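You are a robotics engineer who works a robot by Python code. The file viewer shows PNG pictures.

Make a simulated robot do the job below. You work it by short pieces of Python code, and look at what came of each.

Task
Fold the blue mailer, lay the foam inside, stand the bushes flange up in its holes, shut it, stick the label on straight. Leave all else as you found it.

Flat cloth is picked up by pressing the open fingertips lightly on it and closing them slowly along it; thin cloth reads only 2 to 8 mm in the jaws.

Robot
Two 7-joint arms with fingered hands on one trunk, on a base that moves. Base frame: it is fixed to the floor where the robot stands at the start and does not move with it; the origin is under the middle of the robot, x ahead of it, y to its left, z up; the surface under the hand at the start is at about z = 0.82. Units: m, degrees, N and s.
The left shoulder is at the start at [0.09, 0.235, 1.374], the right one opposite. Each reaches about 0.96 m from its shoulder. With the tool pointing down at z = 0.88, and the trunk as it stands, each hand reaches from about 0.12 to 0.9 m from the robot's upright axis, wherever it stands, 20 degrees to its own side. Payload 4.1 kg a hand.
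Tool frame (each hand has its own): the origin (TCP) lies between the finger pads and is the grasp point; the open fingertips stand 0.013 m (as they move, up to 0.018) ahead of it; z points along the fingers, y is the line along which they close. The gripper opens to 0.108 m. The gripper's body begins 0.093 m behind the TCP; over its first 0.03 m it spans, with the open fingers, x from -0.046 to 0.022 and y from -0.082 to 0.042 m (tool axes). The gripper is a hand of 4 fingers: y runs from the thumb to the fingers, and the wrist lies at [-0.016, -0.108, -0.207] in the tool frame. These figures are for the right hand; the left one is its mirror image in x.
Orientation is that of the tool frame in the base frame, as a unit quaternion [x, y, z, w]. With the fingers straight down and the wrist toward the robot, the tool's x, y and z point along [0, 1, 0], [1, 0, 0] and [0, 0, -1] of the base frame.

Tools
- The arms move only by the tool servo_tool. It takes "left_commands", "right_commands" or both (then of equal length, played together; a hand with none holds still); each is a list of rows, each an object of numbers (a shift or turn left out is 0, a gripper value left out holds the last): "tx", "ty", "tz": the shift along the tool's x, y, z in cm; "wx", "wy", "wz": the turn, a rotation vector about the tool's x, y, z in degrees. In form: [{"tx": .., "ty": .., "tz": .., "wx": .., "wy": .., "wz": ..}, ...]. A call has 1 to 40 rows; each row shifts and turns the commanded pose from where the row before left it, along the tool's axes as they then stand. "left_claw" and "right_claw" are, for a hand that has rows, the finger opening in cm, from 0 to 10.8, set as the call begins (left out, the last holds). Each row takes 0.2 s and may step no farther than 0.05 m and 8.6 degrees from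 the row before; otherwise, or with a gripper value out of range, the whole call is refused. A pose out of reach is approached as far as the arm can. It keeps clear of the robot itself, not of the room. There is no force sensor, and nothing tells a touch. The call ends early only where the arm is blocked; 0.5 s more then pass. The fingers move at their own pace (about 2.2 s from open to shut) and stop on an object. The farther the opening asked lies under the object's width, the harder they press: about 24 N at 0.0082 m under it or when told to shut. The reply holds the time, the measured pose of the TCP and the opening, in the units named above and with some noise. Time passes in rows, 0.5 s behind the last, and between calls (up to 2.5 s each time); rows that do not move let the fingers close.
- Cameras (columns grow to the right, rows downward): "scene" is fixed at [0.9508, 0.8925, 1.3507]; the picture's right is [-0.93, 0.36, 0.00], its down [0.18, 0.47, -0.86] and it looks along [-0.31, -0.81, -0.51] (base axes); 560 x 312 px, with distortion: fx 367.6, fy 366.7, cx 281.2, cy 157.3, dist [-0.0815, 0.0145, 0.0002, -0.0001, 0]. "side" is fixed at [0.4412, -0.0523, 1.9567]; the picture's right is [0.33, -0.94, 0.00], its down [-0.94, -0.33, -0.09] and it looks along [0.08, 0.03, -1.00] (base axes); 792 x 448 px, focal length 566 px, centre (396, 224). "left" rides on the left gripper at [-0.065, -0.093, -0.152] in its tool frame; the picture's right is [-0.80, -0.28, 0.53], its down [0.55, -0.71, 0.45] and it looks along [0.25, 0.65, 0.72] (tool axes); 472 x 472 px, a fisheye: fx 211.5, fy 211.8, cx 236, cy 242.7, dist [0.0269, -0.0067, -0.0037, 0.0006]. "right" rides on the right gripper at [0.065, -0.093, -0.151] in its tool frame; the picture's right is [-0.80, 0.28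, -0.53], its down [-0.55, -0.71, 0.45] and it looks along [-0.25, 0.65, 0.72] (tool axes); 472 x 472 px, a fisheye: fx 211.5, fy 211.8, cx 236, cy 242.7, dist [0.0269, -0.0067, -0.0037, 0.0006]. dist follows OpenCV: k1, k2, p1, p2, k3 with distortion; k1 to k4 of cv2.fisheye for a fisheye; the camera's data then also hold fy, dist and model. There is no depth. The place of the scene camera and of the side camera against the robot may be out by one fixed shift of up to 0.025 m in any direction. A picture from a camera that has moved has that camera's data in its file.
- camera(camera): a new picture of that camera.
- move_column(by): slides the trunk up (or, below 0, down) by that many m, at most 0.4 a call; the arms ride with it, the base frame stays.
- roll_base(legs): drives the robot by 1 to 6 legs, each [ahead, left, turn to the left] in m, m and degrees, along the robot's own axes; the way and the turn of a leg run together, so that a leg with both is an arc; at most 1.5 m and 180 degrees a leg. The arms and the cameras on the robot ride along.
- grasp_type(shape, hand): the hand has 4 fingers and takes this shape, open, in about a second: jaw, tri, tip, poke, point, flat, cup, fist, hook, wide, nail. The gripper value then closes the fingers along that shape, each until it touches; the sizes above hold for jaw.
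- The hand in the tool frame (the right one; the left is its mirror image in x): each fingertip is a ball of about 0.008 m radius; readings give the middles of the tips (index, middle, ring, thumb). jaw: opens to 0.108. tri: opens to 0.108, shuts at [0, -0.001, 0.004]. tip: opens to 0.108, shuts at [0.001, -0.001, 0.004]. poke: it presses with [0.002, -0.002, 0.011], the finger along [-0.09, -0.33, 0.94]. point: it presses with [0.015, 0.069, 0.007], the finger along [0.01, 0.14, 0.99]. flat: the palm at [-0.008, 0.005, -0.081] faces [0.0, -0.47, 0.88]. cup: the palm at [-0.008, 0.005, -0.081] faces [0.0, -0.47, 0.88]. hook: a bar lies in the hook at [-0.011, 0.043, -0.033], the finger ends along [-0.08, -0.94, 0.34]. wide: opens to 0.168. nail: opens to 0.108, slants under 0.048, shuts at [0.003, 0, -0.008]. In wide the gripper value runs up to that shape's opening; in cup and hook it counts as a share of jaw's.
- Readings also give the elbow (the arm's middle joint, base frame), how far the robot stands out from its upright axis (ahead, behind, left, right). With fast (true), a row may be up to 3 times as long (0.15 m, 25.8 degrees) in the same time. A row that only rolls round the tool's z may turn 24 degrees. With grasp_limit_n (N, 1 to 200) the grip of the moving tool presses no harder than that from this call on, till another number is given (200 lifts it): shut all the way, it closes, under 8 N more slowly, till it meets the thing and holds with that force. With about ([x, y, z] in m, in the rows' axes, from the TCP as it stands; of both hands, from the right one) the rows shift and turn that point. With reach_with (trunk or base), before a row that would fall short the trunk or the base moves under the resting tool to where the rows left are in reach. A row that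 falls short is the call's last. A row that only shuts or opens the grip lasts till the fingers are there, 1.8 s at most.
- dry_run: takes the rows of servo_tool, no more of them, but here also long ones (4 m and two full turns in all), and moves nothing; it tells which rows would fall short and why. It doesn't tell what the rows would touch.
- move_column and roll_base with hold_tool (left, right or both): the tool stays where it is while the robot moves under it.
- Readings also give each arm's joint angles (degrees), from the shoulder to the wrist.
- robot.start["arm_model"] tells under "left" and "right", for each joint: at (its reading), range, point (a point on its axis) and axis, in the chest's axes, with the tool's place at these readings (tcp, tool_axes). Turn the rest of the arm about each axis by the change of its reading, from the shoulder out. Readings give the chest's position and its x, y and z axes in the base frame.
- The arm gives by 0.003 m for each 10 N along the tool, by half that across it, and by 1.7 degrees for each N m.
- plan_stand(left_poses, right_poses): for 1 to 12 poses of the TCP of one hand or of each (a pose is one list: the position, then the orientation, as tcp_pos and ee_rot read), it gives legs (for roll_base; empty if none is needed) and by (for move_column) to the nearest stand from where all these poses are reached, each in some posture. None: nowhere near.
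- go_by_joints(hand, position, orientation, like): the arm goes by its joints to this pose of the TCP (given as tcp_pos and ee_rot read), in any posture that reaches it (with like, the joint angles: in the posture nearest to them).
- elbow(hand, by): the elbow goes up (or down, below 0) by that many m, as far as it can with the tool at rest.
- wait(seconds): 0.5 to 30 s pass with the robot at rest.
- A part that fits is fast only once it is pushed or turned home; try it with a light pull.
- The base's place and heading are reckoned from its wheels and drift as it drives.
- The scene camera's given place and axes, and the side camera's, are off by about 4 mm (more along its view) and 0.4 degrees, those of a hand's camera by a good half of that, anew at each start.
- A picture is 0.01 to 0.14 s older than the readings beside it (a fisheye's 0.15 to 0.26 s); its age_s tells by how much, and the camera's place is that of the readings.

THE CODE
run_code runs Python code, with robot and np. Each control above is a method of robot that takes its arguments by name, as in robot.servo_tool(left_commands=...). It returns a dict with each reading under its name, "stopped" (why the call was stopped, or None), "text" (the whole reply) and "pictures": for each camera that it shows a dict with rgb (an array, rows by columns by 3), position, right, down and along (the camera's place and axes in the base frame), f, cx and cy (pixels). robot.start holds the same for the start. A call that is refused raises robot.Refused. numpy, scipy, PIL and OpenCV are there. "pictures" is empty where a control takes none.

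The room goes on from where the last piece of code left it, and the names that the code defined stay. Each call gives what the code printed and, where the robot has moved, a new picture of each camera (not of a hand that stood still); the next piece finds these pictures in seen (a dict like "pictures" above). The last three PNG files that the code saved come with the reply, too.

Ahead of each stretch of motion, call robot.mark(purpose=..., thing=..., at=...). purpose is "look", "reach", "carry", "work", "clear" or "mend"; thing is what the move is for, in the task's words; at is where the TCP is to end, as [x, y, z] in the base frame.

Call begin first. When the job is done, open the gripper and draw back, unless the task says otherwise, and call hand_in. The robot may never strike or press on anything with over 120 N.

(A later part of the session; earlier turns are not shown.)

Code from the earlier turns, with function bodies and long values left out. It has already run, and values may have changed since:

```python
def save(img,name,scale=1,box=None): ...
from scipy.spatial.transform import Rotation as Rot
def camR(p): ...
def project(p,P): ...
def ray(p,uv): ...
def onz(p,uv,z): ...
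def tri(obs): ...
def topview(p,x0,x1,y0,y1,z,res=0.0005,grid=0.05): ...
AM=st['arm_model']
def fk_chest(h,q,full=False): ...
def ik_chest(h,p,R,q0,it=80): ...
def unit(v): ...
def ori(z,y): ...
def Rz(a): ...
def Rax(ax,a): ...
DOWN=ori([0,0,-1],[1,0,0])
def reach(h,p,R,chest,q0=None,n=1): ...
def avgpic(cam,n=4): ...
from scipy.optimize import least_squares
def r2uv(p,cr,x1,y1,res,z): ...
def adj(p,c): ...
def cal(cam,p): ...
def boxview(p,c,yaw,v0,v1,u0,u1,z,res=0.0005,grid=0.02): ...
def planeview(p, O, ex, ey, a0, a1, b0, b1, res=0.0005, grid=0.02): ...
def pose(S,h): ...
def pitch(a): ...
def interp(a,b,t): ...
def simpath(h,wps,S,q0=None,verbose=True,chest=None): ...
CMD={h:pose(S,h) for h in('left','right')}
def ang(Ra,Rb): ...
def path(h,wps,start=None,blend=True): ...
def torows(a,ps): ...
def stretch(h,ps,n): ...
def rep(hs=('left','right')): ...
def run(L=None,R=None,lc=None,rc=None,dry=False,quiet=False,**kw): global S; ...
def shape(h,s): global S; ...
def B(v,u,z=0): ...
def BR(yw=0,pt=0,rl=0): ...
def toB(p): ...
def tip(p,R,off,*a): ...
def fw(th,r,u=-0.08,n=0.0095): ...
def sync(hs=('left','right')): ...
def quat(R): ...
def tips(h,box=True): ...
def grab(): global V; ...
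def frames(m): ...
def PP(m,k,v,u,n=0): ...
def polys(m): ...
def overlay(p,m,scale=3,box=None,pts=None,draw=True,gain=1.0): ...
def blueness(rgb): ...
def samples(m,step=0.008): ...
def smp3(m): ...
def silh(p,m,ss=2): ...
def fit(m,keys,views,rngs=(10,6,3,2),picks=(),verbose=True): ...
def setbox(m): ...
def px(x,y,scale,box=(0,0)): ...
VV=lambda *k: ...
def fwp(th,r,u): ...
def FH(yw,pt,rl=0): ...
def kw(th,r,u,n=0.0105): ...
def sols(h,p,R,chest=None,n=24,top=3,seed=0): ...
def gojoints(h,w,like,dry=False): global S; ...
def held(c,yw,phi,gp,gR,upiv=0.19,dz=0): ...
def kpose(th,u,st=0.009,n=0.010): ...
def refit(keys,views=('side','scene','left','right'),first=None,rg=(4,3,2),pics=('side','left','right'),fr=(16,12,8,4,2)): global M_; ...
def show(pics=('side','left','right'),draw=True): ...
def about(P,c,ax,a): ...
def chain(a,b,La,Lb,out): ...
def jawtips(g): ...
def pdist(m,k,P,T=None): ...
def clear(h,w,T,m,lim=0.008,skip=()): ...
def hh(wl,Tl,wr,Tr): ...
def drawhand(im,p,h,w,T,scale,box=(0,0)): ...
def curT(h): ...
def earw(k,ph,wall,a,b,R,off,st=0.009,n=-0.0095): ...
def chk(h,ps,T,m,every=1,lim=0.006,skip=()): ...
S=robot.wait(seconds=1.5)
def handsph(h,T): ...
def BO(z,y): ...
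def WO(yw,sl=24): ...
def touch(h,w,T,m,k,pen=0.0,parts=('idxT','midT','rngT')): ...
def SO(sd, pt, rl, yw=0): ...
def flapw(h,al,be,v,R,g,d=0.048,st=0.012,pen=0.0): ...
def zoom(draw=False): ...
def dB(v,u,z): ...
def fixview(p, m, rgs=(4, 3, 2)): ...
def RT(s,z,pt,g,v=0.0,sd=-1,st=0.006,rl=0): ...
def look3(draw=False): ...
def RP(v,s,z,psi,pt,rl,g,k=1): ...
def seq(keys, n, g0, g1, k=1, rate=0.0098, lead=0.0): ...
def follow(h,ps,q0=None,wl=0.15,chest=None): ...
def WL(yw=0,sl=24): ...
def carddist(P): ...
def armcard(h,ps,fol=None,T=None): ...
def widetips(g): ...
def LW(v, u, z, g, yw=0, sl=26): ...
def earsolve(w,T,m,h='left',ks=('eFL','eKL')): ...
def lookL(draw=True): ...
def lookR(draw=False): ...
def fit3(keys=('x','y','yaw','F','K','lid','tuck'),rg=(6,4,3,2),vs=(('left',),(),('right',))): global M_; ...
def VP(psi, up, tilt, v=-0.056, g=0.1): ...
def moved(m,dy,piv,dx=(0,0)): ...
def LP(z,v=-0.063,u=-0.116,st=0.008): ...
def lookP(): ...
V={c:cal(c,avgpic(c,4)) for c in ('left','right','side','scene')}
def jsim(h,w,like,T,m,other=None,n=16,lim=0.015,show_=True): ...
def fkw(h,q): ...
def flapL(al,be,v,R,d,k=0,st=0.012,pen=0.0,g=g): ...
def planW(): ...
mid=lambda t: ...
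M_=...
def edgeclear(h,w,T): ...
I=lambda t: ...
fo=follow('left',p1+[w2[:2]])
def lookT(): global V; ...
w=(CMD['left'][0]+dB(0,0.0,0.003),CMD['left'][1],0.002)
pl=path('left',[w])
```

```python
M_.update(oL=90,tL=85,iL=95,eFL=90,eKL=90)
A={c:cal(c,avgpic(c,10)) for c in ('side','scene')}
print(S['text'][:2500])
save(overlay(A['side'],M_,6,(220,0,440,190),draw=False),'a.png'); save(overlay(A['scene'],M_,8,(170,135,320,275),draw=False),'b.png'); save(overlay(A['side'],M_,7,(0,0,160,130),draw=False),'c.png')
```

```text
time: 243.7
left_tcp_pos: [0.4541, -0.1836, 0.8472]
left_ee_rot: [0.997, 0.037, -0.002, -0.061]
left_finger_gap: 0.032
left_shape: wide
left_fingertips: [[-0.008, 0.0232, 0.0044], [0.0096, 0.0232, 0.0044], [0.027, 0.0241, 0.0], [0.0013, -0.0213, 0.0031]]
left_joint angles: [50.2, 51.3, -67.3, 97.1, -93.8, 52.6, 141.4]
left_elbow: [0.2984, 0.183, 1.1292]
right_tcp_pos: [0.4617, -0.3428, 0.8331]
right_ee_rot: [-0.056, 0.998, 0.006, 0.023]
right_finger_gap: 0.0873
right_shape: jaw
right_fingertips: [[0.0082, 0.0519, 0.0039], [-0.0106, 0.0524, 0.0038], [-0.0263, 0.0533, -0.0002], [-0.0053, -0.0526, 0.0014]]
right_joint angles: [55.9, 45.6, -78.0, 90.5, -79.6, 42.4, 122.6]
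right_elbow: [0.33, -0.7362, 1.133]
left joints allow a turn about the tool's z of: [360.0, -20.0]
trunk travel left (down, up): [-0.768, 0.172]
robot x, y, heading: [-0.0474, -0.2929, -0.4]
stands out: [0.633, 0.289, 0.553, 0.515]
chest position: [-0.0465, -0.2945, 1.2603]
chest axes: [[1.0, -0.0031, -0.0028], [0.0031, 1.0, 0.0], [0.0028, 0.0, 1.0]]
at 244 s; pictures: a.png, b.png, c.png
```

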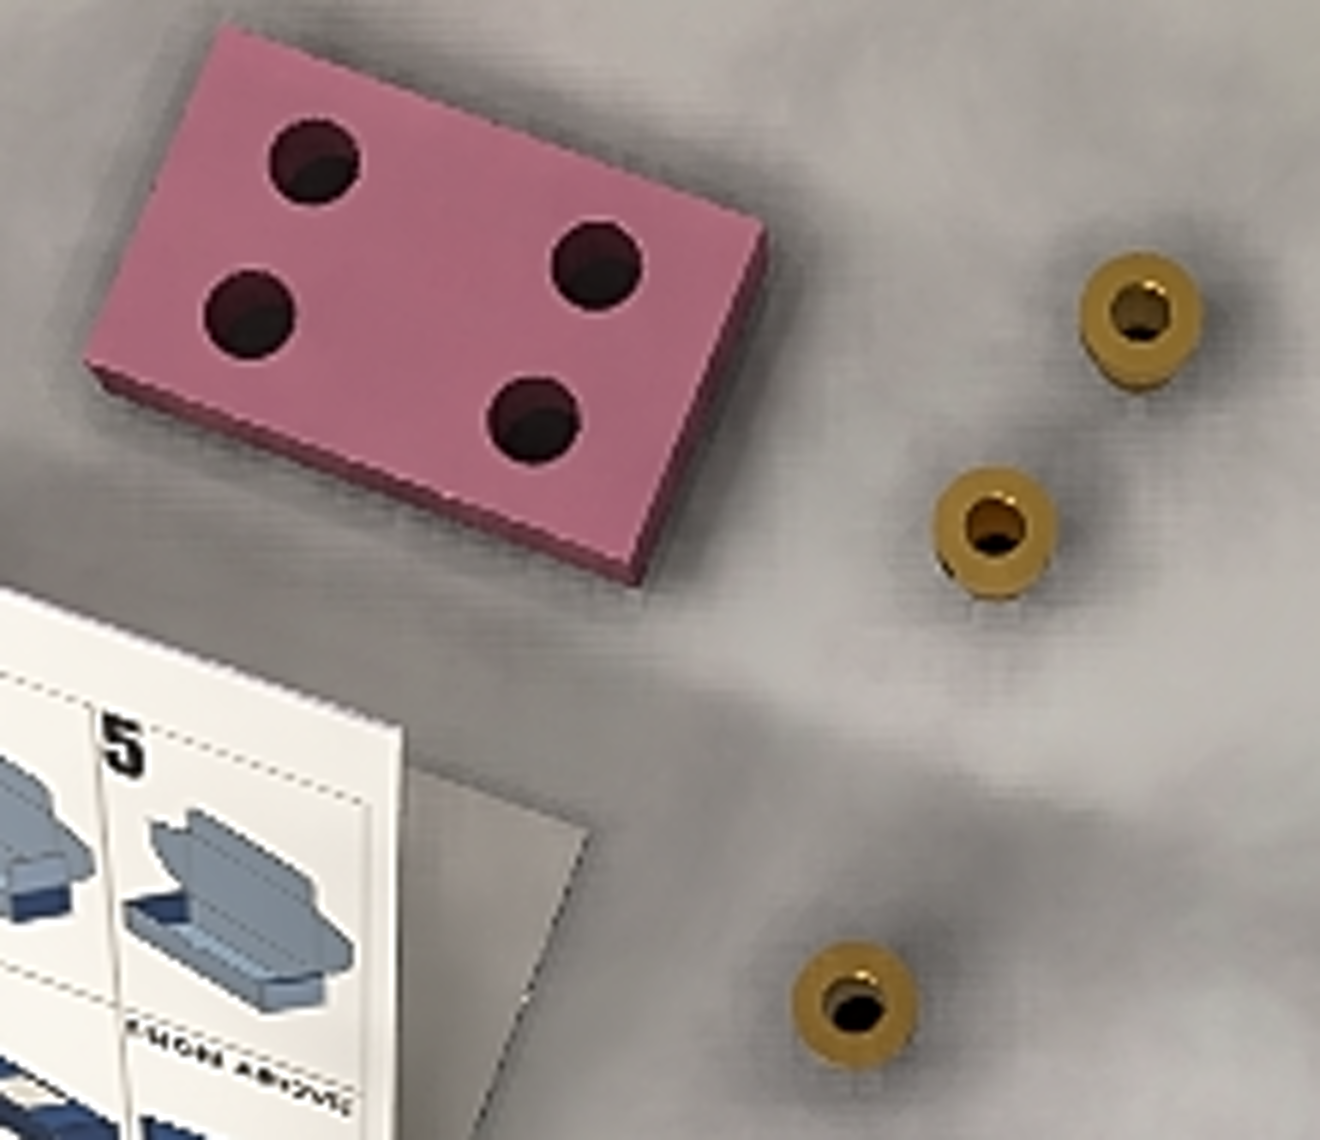

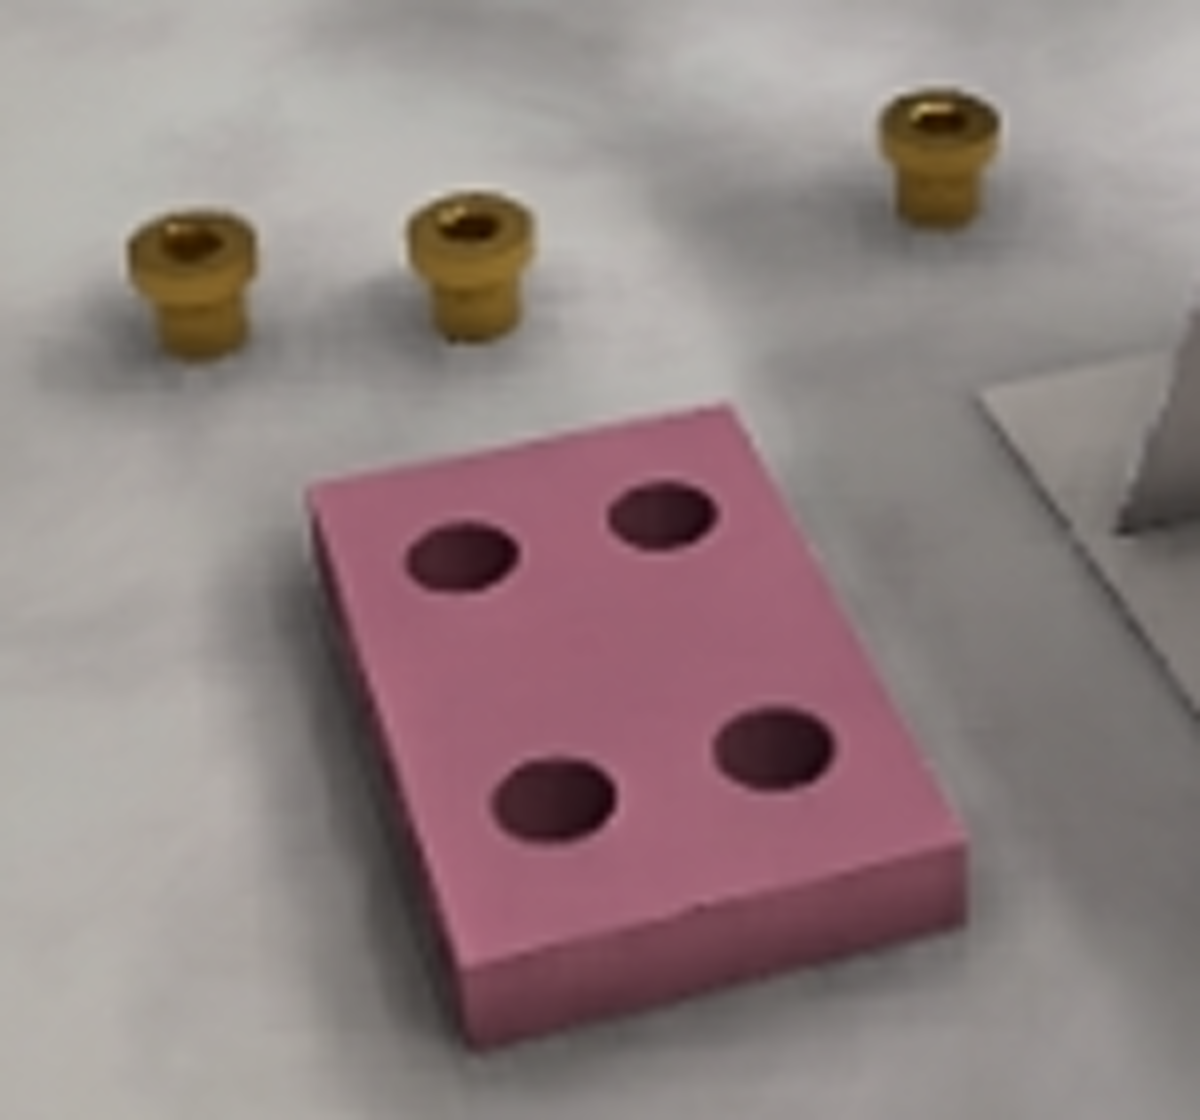

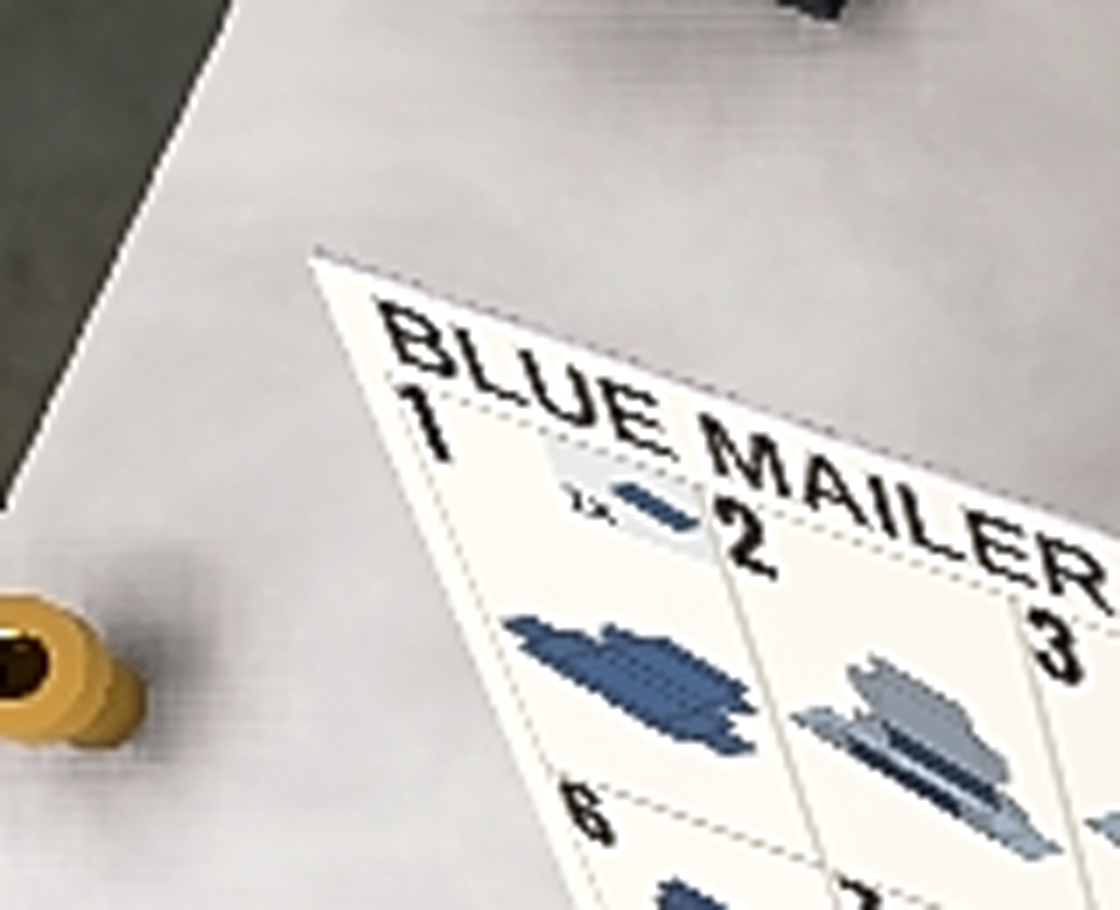

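```python
sa=lambda x,y:((x+.5)/6-.5+220,(y+.5)/6-.5); sb=lambda x,y:((x+.5)/8-.5+170,(y+.5)/8-.5+135); sc=lambda x,y:((x+.5)/7-.5,(y+.5)/7-.5)
pts={'cFarL':((225,24),(467,968)),'cFarR':((765,224),(306,488)),'cNearR':((630,563),(729,403)),'cNearL':((84,361),(968,836)),
'hFarL':((314,162),(554,799)),'hFarR':((597,266),(463,556)),'hNearR':((534,420),(662,515)),'hNearL':((250,314),(774,748)),
'b1':((855,1004),(939,118)),'b2':((995,526),(471,224)),'b3':((1141,312),(192,242)),'cardbase':((588,830),(977,397))}
PT={}
for k,(a_,b_) in pts.items():
    X,e=tri([(A['side'],sa(*a_)),(A['scene'],sb(*b_))]); PT[k]=X; print(k,np.round(X,4),np.round(e,4))
print('foam bottom', np.round(tri([(A['side'],sa(102,390)),(A['scene'],sb(964,920))])[0],4))
for k,c_,rr in [('flange b1',(855,1004),63),('bore',(855,1004),31)]:
    print(k,np.linalg.norm(onz(A['side'],sa(c_[0]+rr,c_[1]),0.86)-onz(A['side'],sa(c_[0]-rr,c_[1]),0.86)))
print('hole',np.linalg.norm(onz(A['side'],sa(534+47,420),0.85)-onz(A['side'],sa(534-47,420),0.85)))
d_=np.linalg.norm(PT['b2']-A['scene']['position'])
f_=lambda x0,x1,y: np.linalg.norm(ray(A['scene'],sb(x0,y))-ray(A['scene'],sb(x1,y)))*d_
print('scene flange',f_(407,536,240),'body',f_(430,522,305))
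print('b2 bottom front',np.round(onz(A['scene'],sb(477,342),0.821),4))
print('bush4',np.round(onz(A['side'],sc(15,665),0.86),4),'dark corner',np.round(onz(A['side'],sc(832,22),0.821),4))
print('card top R',np.round(tri([(A['side'],sa(402,727)),(A['scene'],(310.5,84.5))])[0],3),'top L',np.round(tri([(A['side'],sc(310,255)),(A['scene'],(444,184))])[0],3))
```

```text
cFarL [0.8575 0.3948 0.8516] [0.0009 0.0009]
cFarR [0.8542 0.1958 0.8513] [0.0004 0.0004]
cNearR [0.7269 0.1985 0.8515] [0.0001 0.0001]
cNearL [0.7306 0.397  0.8529] [0.0001 0.0001]
hFarL [0.8224 0.348  0.8529] [0.0001 0.0001]
hFarR [0.8201 0.2444 0.853 ] [0.0001 0.0001]
hNearR [0.7624 0.2459 0.8529] [0. 0.]
hNearL [0.7648 0.3497 0.853 ] [0.0001 0.0001]
b1 [0.6091 0.0745 0.8601] [0.0003 0.0003]
b2 [0.7775 0.0854 0.8604] [0.0001 0.0001]
b3 [0.8643 0.0637 0.86  ] [0.0001 0.0001]
cardbase [0.6409 0.1861 0.824 ] [0.0002 0.0002]
foam bottom [0.731  0.3983 0.8254]
flange b1 0.04179695001421411
bore 0.020566753134356134
hole 0.03193608245899983
scene flange 0.041576952753917686 body 0.02964749499193204
b2 bottom front [0.7807 0.0951 0.821 ]
bush4 [0.5056 0.8071 0.86  ] dark corner [0.7739 0.6833 0.821 ]
card top R [0.602 0.188 1.085] top L [0.601 0.603 1.089]
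at 244 s; pictures: none, as the robot has not moved
```

```python
FO=dict(c=np.mean([PT[k] for k in('hFarL','hFarR','hNearR','hNearL')],0),yaw=-1.25); print(FO)
BU={'b1':PT['b1'],'b2':PT['b2'],'b3':PT['b3'],'b4':np.array([0.5056,0.8071,0.86])}
def carddist(P):
    P=np.atleast_2d(P); a=np.array([0.452,0.186,0.82]); e1=np.array([0.15,0,0.268]); e2=np.array([0,0.418,0])
    s=np.clip((P-a)@e1/(e1@e1),0,1); t=np.clip((P-a)@e2/(e2@e2),0,1); d=np.linalg.norm(P-a-s[:,None]*e1-t[:,None]*e2,axis=1)
    a=np.array([0.64,0.26,0.82]); e1=np.array([-0.075,0,0.2]); e2=np.array([0,0.27,0])
    s=np.clip((P-a)@e1/(e1@e1),0,1); t=np.clip((P-a)@e2/(e2@e2),0,1); return np.minimum(d,np.linalg.norm(P-a-s[:,None]*e1-t[:,None]*e2,axis=1))
def armpts(h,q,ch):
    CR=np.array(S['chest axes']).T; return fk_chest(h,np.array(q,float),True)[2]@CR.T+ch
def armcard2(h,ps,fol,ch,T):
    out=[]
    for w,o in zip(ps,fol):
        pts=armpts(h,o[0],ch); nm,C,r=handsph(h,T)
        out.append(int(1e3*min((carddist(np.linspace(pts[3],pts[5],10))-0.055).min(),(carddist(np.linspace(pts[1],pts[3],6))-0.07).min(),(carddist(C@w[1].T+w[0])-r).min())))
    return out
HD=lambda yw,pt=0,rl=0: Rz(yw)@pitch(pt)@Rax([1,0,0],rl)@DOWN
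ch0=np.array(S['chest position'])
for bx,by,dz in [(0.0,0.1,0),(0.03,0.15,0),(0.03,0.2,0),(0.06,0.2,0),(0.03,0.25,0),(0.06,0.25,0),(0.03,0.2,0.1),(0.06,0.3,0)]:
    ch=np.array([bx,by,ch0[2]+dz]); D0=ch-ch0
    s0=(np.array([0.43,-0.45,1.0])+D0*[1,1,0],HD(60)); a=(CMD['right'][0]+D0,CMD['right'][1])
    pr=path('right',[s0,(np.array([0.74,0.10,0.97]),HD(60)),(np.array([0.792,0.297,0.90]),HD(60)),(np.array([0.792,0.297,0.842]),HD(60))],start=a); fr=follow('right',pr,chest=ch)
    s1=(np.array([0.30,0.15,1.0])+D0*[1,1,0],HD(0)); a=(CMD['left'][0]+D0,CMD['left'][1])
    pl=path('left',[s1,(np.array([0.49,0.807,0.93]),HD(10)),(np.array([0.506,0.807,0.857]),HD(10))],start=a); fl=follow('left',pl,chest=ch)
    print(bx,by,dz,'R',fr[-1],min(armcard2('right',pr[-10:],fr[-10:],ch,jawtips(.1))),np.round(armpts('right',fr[-1][0],ch)[3],2),'L',fl[-1],min(armcard2('left',pl[-8:],fl[-8:],ch,jawtips(.07))),np.round(armpts('left',fl[-1][0],ch)[3],2))
```

```text
{'c': array([0.79240582, 0.29701805, 0.85294826]), 'yaw': -1.25}
0.0 0.1 0 R ([79, -6, -144, 15, 18, 25, 113], 6, 38.7) 9 [0.42 0.   1.14] L ([7, 41, 43, 69, -135, 73, 144], 5, 0.0) 79 [0.13 0.61 0.99]
0.03 0.15 0 R ([79, -3, -144, 13, 13, 35, 116], 32, 6.6) 12 [0.46 0.03 1.15] L ([2, 35, 46, 84, -137, 78, 149], 5, 0.0) 82 [0.13 0.63 0.96]
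0.03 0.2 0 R ([75, 5, -103, 16, -34, 39, 121], 11, 0.2) 11 [0.47 0.04 1.15] L ([1, 29, 45, 93, -141, 81, 153], 5, 0.0) 101 [0.13 0.65 0.94]
0.06 0.2 0 R ([78, 13, -106, 37, -40, 29, 132], 6, 0.0) 33 [ 0.52 -0.    1.18] L ([-2, 28, 47, 96, -139, 82, 152], 5, 0.0) 85 [0.13 0.64 0.93]
0.03 0.25 0 R ([75, 14, -102, 29, -37, 35, 123], 7, 0.0) 12 [0.48 0.04 1.16] L ([1, 24, 44, 101, -146, 84, 156], 5, 0.0) 111 [0.13 0.67 0.92]
0.06 0.25 0 R ([76, 20, -104, 44, -42, 28, 131], 5, 0.0) 32 [ 0.52 -0.    1.18] L ([-2, 23, 46, 105, -143, 85, 155], 5, 0.0) 80 [0.13 0.66 0.92]
0.03 0.2 0.1 R ([61, -7, 30, 6, -161, 37, 107], 5, 24.0) -12 [0.44 0.06 1.19] L ([0, 26, 42, 82, -141, 67, 146], 6, 0.0) 101 [0.12 0.63 1.02]
0.06 0.3 0 R ([75, 27, -103, 49, -43, 28, 129], 5, 0.0) 35 [0.51 0.   1.19] L ([-3, 18, 43, 112, -148, 88, 158], 5, 0.0) 83 [0.13 0.68 0.9 ]
at 244 s; pictures: none, as the robot has not moved
```

```python
print(robot.start['left_joint angles'],robot.start['left_tcp_pos'],robot.start['left_ee_rot'],robot.start['left_elbow'])
M_.update(x=0.4735,y=-0.3035); setbox(M_)
wg=(B(-0.004,0.1155,0.034),SO(1,0,0)); pl=stretch('left',path('left',[wg]),3)+[wg]*3
pR=path('right',[(CMD['right'][0]+dB(0,0.003,0.095),CMD['right'][1],0.03),(np.array([0.43,-0.45,1.0]),HD(60),0.04)])
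chk('right',pR,jawtips(0.09),M_,lim=0.012); print(len(pR),[hh(wg,jawtips(0.02),w,jawtips(0.09)) for w in pR[:5]])
m2,f=moved(M_,-0.5,(-0.004,0.1155),(0.040,0.002)); pd=stretch('left',[wg,f(wg)],10)[5:]
pd=[interp(wg,f(wg),t) for t in (0.1,0.27,0.5,0.73,0.9,1.0)]
d=run(L=pl+pd,R=pR,dry=True)
if 'every row' in d['text']:
    robot.mark(purpose='carry',thing='blue mailer',at=pd[-1][0].tolist())
    run(L=pl+pd,R=pR,lc=0.0,grasp_limit_n=14); print(tips('left'))
    M_=dict(m2); M_['yaw']-=1.5; grab(); V['side']=cal('side',avgpic('side',4))
    fit3(keys=('x','y','yaw','F','K','lid','tuck','dL','dR'),rg=(10,8,6,4,3,2),vs=((),('right',)))
    save(overlay(V['side'],M_,5,(430,190,680,375),gain=1.3),'a.png'); save(overlay(V['right'],M_,2.3,gain=1.6,draw=False),'b.png')
```

```text
[68.2, 25.2, -61.2, 83.5, -143.0, 80.4, -112.0] [0.6739, -0.036, 1.0337] [0.707, 0.707, 0.0, -0.001] [0.4535, 0.2952, 1.2611]
  row 0 ['iR:thbT 11']
9 ['mid-mid 18', 'mid-midT 26', 'mid-rngT 33', 'palm-mid 48', 'palm-mid 73']
every row is in reach
left fingertips at the last pose, as now bent (base frame): [[0.494, -0.209, 0.853], [0.512, -0.207, 0.853], [0.529, -0.206, 0.857], [0.5, -0.163, 0.854]]
right fingertips at the last pose, as now bent (base frame): [[0.445, -0.4, 0.997], [0.461, -0.41, 0.997], [0.477, -0.418, 1.001], [0.405, -0.499, 0.999]]
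left tcp [ 0.4996 -0.186   0.8564] err mm [-1.1  0.6 -1.1] deg 0.5 gap 0.0037 q [48, 49, -63, 88, -83, 52, 127] elbow [0.3  0.18 1.11]
right tcp [ 0.4267 -0.4486  1.0012] err mm [-3.3  1.4  1.2] deg 0.3 gap 0.0872 q [32, 54, -24, 120, -106, 76, 172] elbow [ 0.22 -0.82  1.09]
[[0.027  0.1084 0.0292]
 [0.0441 0.1078 0.0283]
 [0.0628 0.108  0.0327]
 [0.0345 0.1283 0.0288]]
{'x': 0.5112, 'y': -0.2967, 'yaw': 4.9, 'F': 90.1, 'K': 83.9, 'lid': 6.3, 'tuck': 1.7, 'dL': 2.9, 'dR': 3.5} n [279, 276] med 0.51
{'x': 0.5116, 'y': -0.2993, 'yaw': 5.1, 'F': 89.6, 'K': 85.4, 'lid': 4.0, 'tuck': 2.4, 'dL': 0.4, 'dR': 3.0} n [286, 283, 194] med 0.54
at 248 s; pictures: scene, right, left, side, a.png, b.png
```

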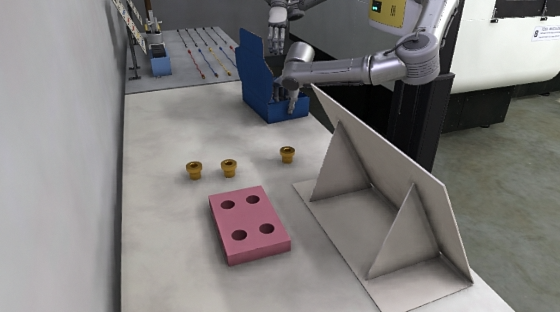

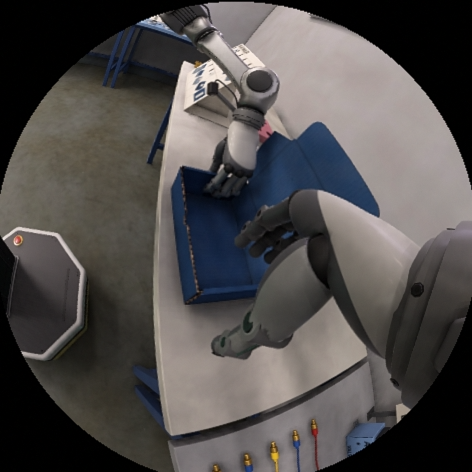

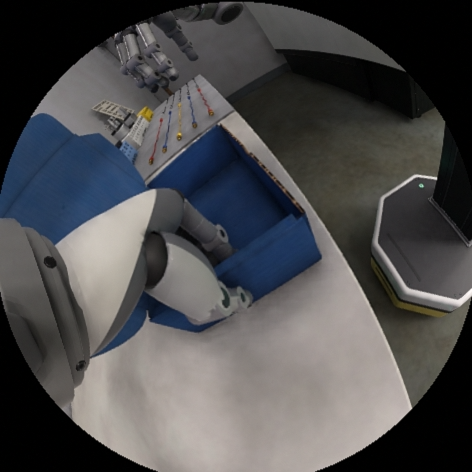

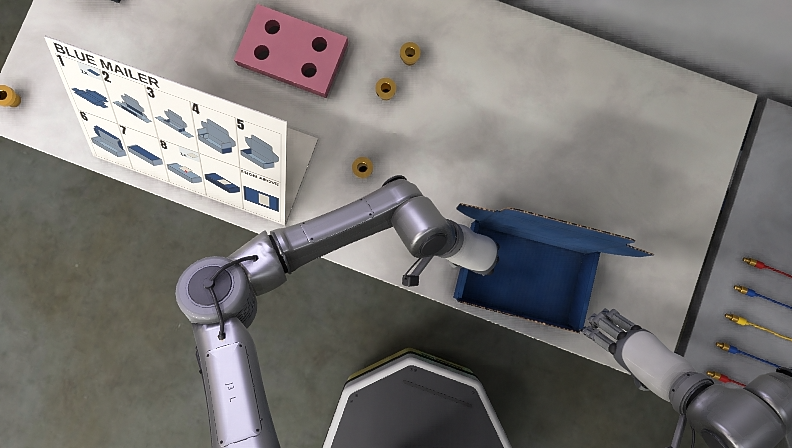

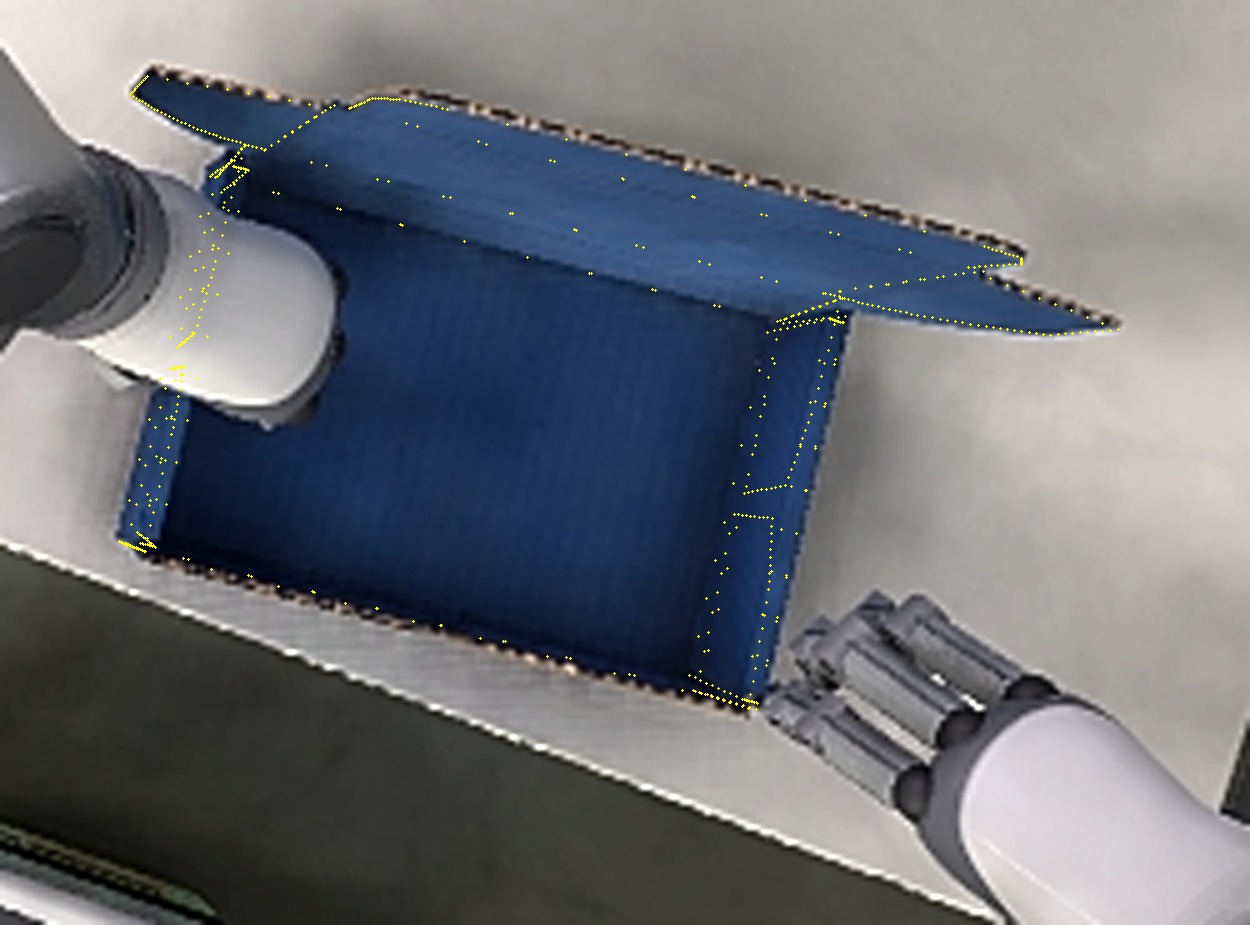

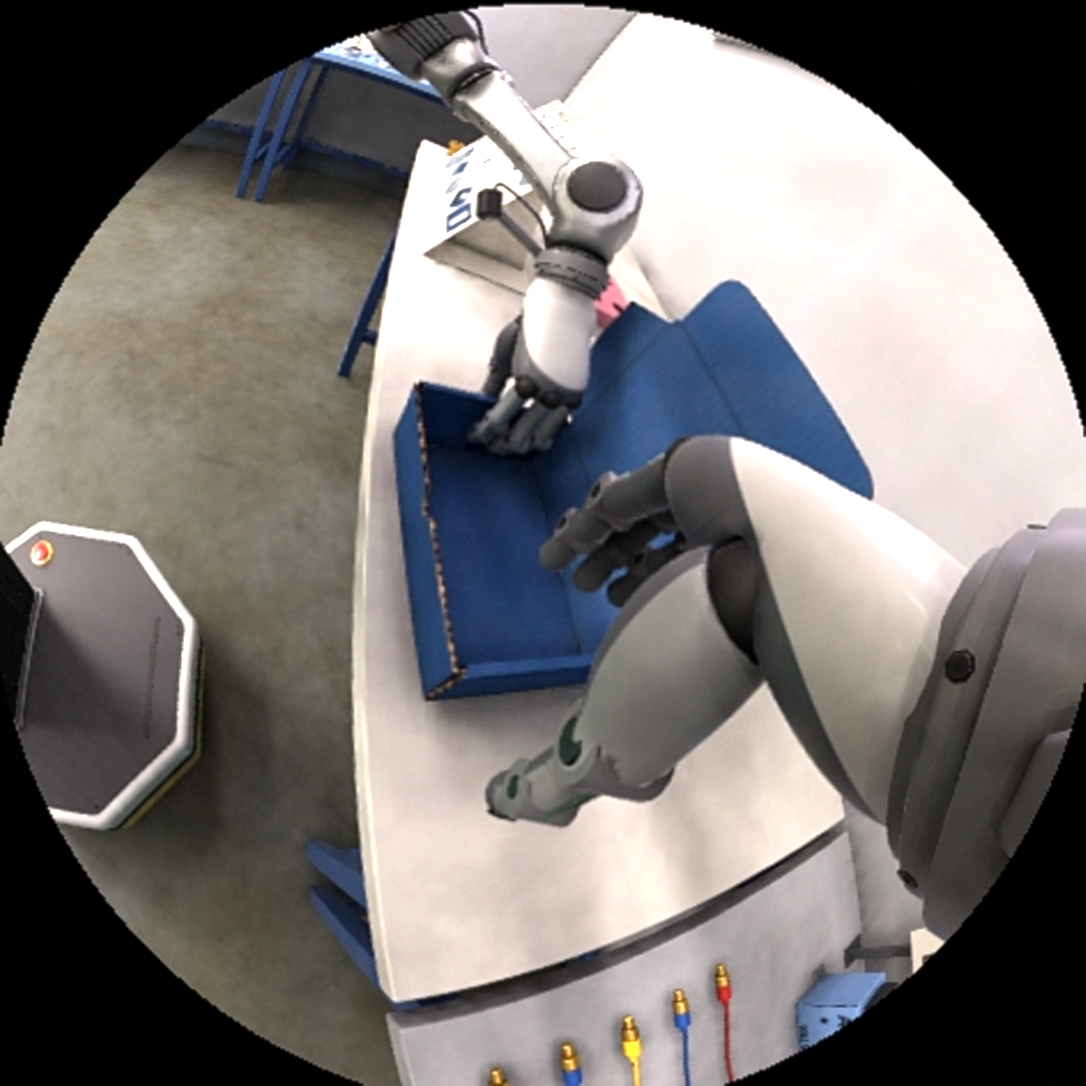

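```python
ch=np.array([0.08,0.25,S['chest position'][2]]); CR=np.array(S['chest axes']).T; rg=np.array(AM['left']['range'])
def qscan(h,p,R,ch,q3s=(-100,-80,-60,-40,-20,0,20,40),q0=None):
    out=[]
    for q3 in q3s:
        q0_=np.array(q0 if q0 is not None else [45,40,q3,85,-90,55,140],float); q0_[2]=q3
        def rs(x):
            T,A=fk_chest(h,x); return np.concatenate([(T-CR.T@(p-ch))*1e3,np.degrees(Rot.from_matrix(A@(CR.T@R).T).as_rotvec())*3,[(x[2]-q3)*1.0]])
        s=least_squares(rs,q0_)
        if np.linalg.norm(s.fun[:6])<1: out.append((np.round(s.x).astype(int).tolist(),np.round(armpts(h,s.x,ch)[3],2).tolist()))
    return out
for hd in (-90,-60,-30,0):
    print(hd)
    for o in qscan('left',np.array([0.506,0.807,0.857]),HD(hd),ch,(-90,-60,-30,0,30)): print('   ',o)
print('right foam')
for o in qscan('right',np.array([0.792,0.297,0.842]),HD(60),ch): print('   ',o)
print('right place')
for o in qscan('right',np.array([0.511,-0.298,0.842]),HD(66),np.array([0.03,-0.1,ch[2]])): print('   ',o)
for nm_,p in list(BU.items())[:3]+[('box',np.array([0.511,-0.298,0.86]))]:
    for hd in (-90,-60):
        print('left',nm_,hd,qscan('left',p,HD(hd),np.array([0.08,-0.15,ch[2]]),(-80,-50)))
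```

```text
-90
    ([42, 90, -90, 74, -26, 62, 49], [0.26, 0.86, 1.26])
    ([23, 86, -60, 71, -40, 69, 57], [0.23, 0.87, 1.22])
    ([9, 77, -30, 68, -58, 79, 65], [0.21, 0.86, 1.16])
    ([5, 62, 0, 66, -83, 96, 70], [0.2, 0.83, 1.08])
    ([10, 43, 30, 67, -115, 118, 67], [0.23, 0.76, 1.0])
-60
    ([36, 96, -90, 87, -10, 40, 60], [0.22, 0.87, 1.29])
    ([14, 93, -60, 84, -24, 44, 70], [0.2, 0.87, 1.26])
    ([-92, 175, -30, 94, 92, 83, 5], [0.47, 0.65, 1.29])
    ([-83, 144, 0, 93, 56, 49, 16], [0.36, 0.78, 1.36])
    ([0, 44, 30, 77, -105, 98, 95], [0.17, 0.77, 0.99])
-30
    ([46, 102, -90, 111, -230, -9, 310], [0.21, 0.86, 1.33])
    ([6, 99, -60, 100, -2, 14, 74], [0.17, 0.87, 1.29])
    ([-13, 91, -30, 93, -37, 23, 104], [0.14, 0.88, 1.25])
    ([-19, 73, 0, 88, -74, 45, 125], [0.1, 0.86, 1.15])
    ([-92, 123, 30, 106, 70, 15, 15], [0.24, 0.84, 1.36])
0
    ([44, 103, -90, 102, -119, 6, 221], [0.21, 0.87, 1.33])
    ([15, 102, -60, 100, -106, 8, 205], [0.19, 0.87, 1.31])
    ([-10, 97, -30, 99, -100, 13, 195], [0.16, 0.87, 1.29])
    ([-24, 80, 0, 99, -105, 32, 183], [0.09, 0.87, 1.19])
    ([-15, 43, 30, 101, -122, 69, 161], [0.08, 0.76, 0.99])
right foam
    ([76, 23, -100, 50, -54, 28, 140], [0.54, -0.02, 1.18])
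    ([68, 22, -80, 48, -77, 37, 146], [0.52, -0.03, 1.14])
    ([61, 19, -60, 48, -96, 46, 146], [0.51, -0.02, 1.1])
    ([55, 15, -40, 48, -114, 55, 144], [0.49, -0.01, 1.07])
    ([50, 7, -20, 50, -131, 64, 138], [0.47, 0.02, 1.03])
    ([47, -1, 0, 52, -148, 71, 131], [0.45, 0.06, 1.01])
    ([46, -11, 20, 56, -165, 76, 121], [0.43, 0.11, 1.01])
    ([49, -20, 40, 60, -181, 79, 110], [0.42, 0.17, 1.02])
right place
    ([64, 69, -100, 105, -78, 16, 145], [0.35, -0.64, 1.24])
    ([50, 69, -80, 104, -87, 27, 149], [0.32, -0.65, 1.19])
    ([36, 65, -60, 104, -94, 39, 148], [0.28, -0.65, 1.14])
    ([24, 58, -40, 104, -101, 52, 146], [0.25, -0.64, 1.07])
    ([14, 44, -20, 104, -110, 70, 140], [0.21, -0.59, 0.99])
    ([9, 25, 0, 105, -123, 90, 129], [0.19, -0.49, 0.92])
    ([10, 3, 20, 108, -141, 108, 112], [0.19, -0.36, 0.89])
    ([17, -15, 40, 112, -162, 119, 91], [0.22, -0.25, 0.91])
left b1 -90 [([54, 65, -80, 90, -59, 45, 102], [0.39, 0.39, 1.19]), ([37, 58, -50, 88, -78, 62, 110], [0.36, 0.38, 1.11])]
left b1 -60 [([53, 70, -80, 99, -82, 28, 148], [0.37, 0.41, 1.21]), ([34, 63, -50, 99, -94, 45, 149], [0.33, 0.4, 1.12])]
left b2 -90 [([62, 44, -80, 44, -47, 65, 84], [0.48, 0.27, 1.16]), ([54, 39, -50, 41, -74, 75, 88], [0.47, 0.26, 1.11])]
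left b2 -60 [([60, 53, -80, 63, -56, 40, 119], [0.45, 0.32, 1.17]), ([48, 47, -50, 61, -82, 54, 125], [0.43, 0.31, 1.11])]
left b3 -90 []
left b3 -60 [([65, 36, -80, 31, -47, 51, 106], [0.51, 0.22, 1.15]), ([59, 32, -50, 28, -77, 59, 109], [0.5, 0.21, 1.12])]
left box -90 [([66, 23, -80, 91, -105, 44, 169], [0.52, 0.14, 1.13]), ([42, 13, -50, 92, -123, 71, 154], [0.43, 0.12, 0.99])]
left box -60 [([67, 21, -80, 102, -136, 55, 222], [0.52, 0.13, 1.13]), ([38, 12, -50, 104, -147, 76, 190], [0.41, 0.12, 0.97])]
at 248 s; pictures: none, as the robot has not moved
```

```python
w0=(CMD['left'][0]+dB(0,-0.001,0.004),CMD['left'][1]); 
pl=[CMD['left'],w0,(w0[0]+dB(0,0,0.012),w0[1])]; pl+=path('left',[(w0[0]+dB(-0.003,0,0.07),w0[1],0.025),(np.array([0.44,-0.06,0.97]),HD(-85),0.045),(np.array([0.34,0.25,0.99]),HD(-70),0.048)],start=pl[-1])
pr=stretch('right',path('right',[(np.array([0.385,-0.55,1.0]),HD(78))]),len(pl)-4)
fo=follow('left',pl); print(len(pl),fo[-1],min(armcard2('left',pl,fo,np.array(S['chest position']),jawtips(.07))),follow('right',pr)[-1])
chk('left',pl[3:],jawtips(0.04),M_,lim=0.008)
d=run(L=pl,R=pr,dry=True)
if 'every row' in d['text']:
    robot.mark(purpose='clear',thing='blue mailer',at=pl[-1][0].tolist())
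    run(L=pl,R=pr,lc=5.0,grasp_limit_n=200); grab(); V['side']=cal('side',avgpic('side',6)); V['scene']=cal('scene',avgpic('scene',6))
    fit3(keys=('x','y','yaw','F','K','lid','tuck','dL','dR'),rg=(6,4,3,2),vs=((),('right',),('left',),('left','right')))
    save(overlay(V['side'],M_,5,(430,190,680,375),gain=1.5,draw=False),'a.png'); save(overlay(V['right'],M_,5,(130,110,330,300),gain=1.9,draw=False),'b.png'); save(overlay(V['left'],M_,2.3,gain=1.5,draw=False),'c.png')
```

```text
Traceback (most recent call last):
  File "code131", line 4, in <module>
    fo=follow('left',pl); print(len(pl),fo[-1],min(armcard2('left',pl,fo,np.array(S['chest position']),jawtips(.07))),follow('right',pr)[-1])
                                                                                                                      ~~~~~~^^^^^^^^^^^^
  File "code66", line 9, in follow
    s=least_squares(rs,q,bounds=(rg[:,0]+3,rg[:,1]-3)); q=s.x; out.append((np.round(q).astype(int).tolist(),round(float(np.abs(q-qa).max())),round(float(np.linalg.norm(s.fun[:6])),1)))
ValueError: Initial guess is outside of provided bounds
at 248 s; pictures: none, as the robot has not moved
```

```python
def follow(h,ps,q0=None,wl=0.15,chest=None,hold3=0.0):
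    q=np.array(S[h+'_joint angles'] if q0 is None else q0,float); ch=np.array(S['chest position'] if chest is None else chest); CR=np.array(S['chest axes']).T
    rg=np.array(AM[h]['range']); mid=rg.mean(1); half=(rg[:,1]-rg[:,0])/2; out=[]; q=np.clip(q,rg[:,0]+3.1,rg[:,1]-3.1); q3=q[2]
    for w in ps:
        p=CR.T@(w[0]-ch); R=CR.T@w[1]; qa=q.copy()
        def rs(x):
            T,A=fk_chest(h,x); return np.concatenate([(T-p)*1e3,np.degrees(Rot.from_matrix(A@R.T).as_rotvec())*3,(x-qa)*0.05,wl*10*np.abs((x-mid)/half)**4,[hold3*(x[2]-q3)]])
        s=least_squares(rs,q,bounds=(rg[:,0]+3,rg[:,1]-3)); q=s.x; out.append((np.round(q).astype(int).tolist(),round(float(np.abs(q-qa).max())),round(float(np.linalg.norm(s.fun[:6])),1)))
    return out
fo=follow('left',pl); print(len(pl),fo[-1],min(armcard2('left',pl,fo,np.array(S['chest position']),jawtips(.07))),follow('right',pr)[-1])
chk('left',pl[3:],jawtips(0.04),M_,lim=0.008)
d=run(L=pl,R=pr,dry=True)
if 'every row' in d['text']:
    robot.mark(purpose='clear',thing='blue mailer',at=pl[-1][0].tolist())
    run(L=pl,R=pr,lc=5.0,grasp_limit_n=200); grab(); V['side']=cal('side',avgpic('side',6)); V['scene']=cal('scene',avgpic('scene',6))
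    fit3(keys=('x','y','yaw','F','K','lid','tuck','dL','dR'),rg=(6,4,3,2),vs=((),('right',),('left',),('left','right')))
    save(overlay(V['side'],M_,5,(430,190,680,375),gain=1.5,draw=False),'a.png'); save(overlay(V['right'],M_,5,(130,110,330,300),gain=1.9,draw=False),'b.png'); save(overlay(V['left'],M_,2.3,gain=1.5,draw=False),'c.png')
```

```text
16 ([11, 112, -56, 98, -17, 52, 64], 8, 0.0) 124 ([19, 66, -16, 116, -84, 74, 137], 3, 0.0)
every row is in reach
left fingertips at the last pose, as now bent (base frame): [[0.335, 0.242, 0.986], [0.351, 0.248, 0.986], [0.369, 0.254, 0.99], [0.336, 0.264, 0.987]]
right fingertips at the last pose, as now bent (base frame): [[0.384, -0.497, 0.996], [0.402, -0.5, 0.997], [0.419, -0.504, 1.001], [0.377, -0.603, 0.998]]
left tcp [0.3416 0.252  0.989 ] err mm [ 1.6  2.  -1. ] deg 0.4 gap 0.0482 q [-1, 113, -45, 97, -16, 52, 63] elbow [0.04 0.31 1.39]
right tcp [ 0.381  -0.5509  1.0003] err mm [-4.  -0.9  0.3] deg 0.5 gap 0.0872 q [18, 65, -14, 117, -84, 75, 138] elbow [ 0.13 -0.87  1.12]
{'x': 0.5118, 'y': -0.2965, 'yaw': 4.6, 'F': 90.0, 'K': 84.7, 'lid': 5.1, 'tuck': 1.9, 'dL': 1.9, 'dR': 2.8} n [307, 302] med 0.52
{'x': 0.5111, 'y': -0.2971, 'yaw': 4.7, 'F': 90.6, 'K': 84.1, 'lid': 5.7, 'tuck': 2.3, 'dL': 1.9, 'dR': 3.3} n [308, 300, 205] med 0.51
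{'x': 0.5123, 'y': -0.2973, 'yaw': 4.7, 'F': 89.6, 'K': 86.2, 'lid': 3.2, 'tuck': 2.2, 'dL': 3.2, 'dR': 2.3} n [306, 301, 297] med 0.7
{'x': 0.5115, 'y': -0.2983, 'yaw': 4.8, 'F': 90.4, 'K': 85.1, 'lid': 4.3, 'tuck': 2.4, 'dL': 2.4, 'dR': 3.2} n [311, 303, 304, 204] med 0.72
at 252 s; pictures: scene, right, left, side, a.png, b.png, c.png
```

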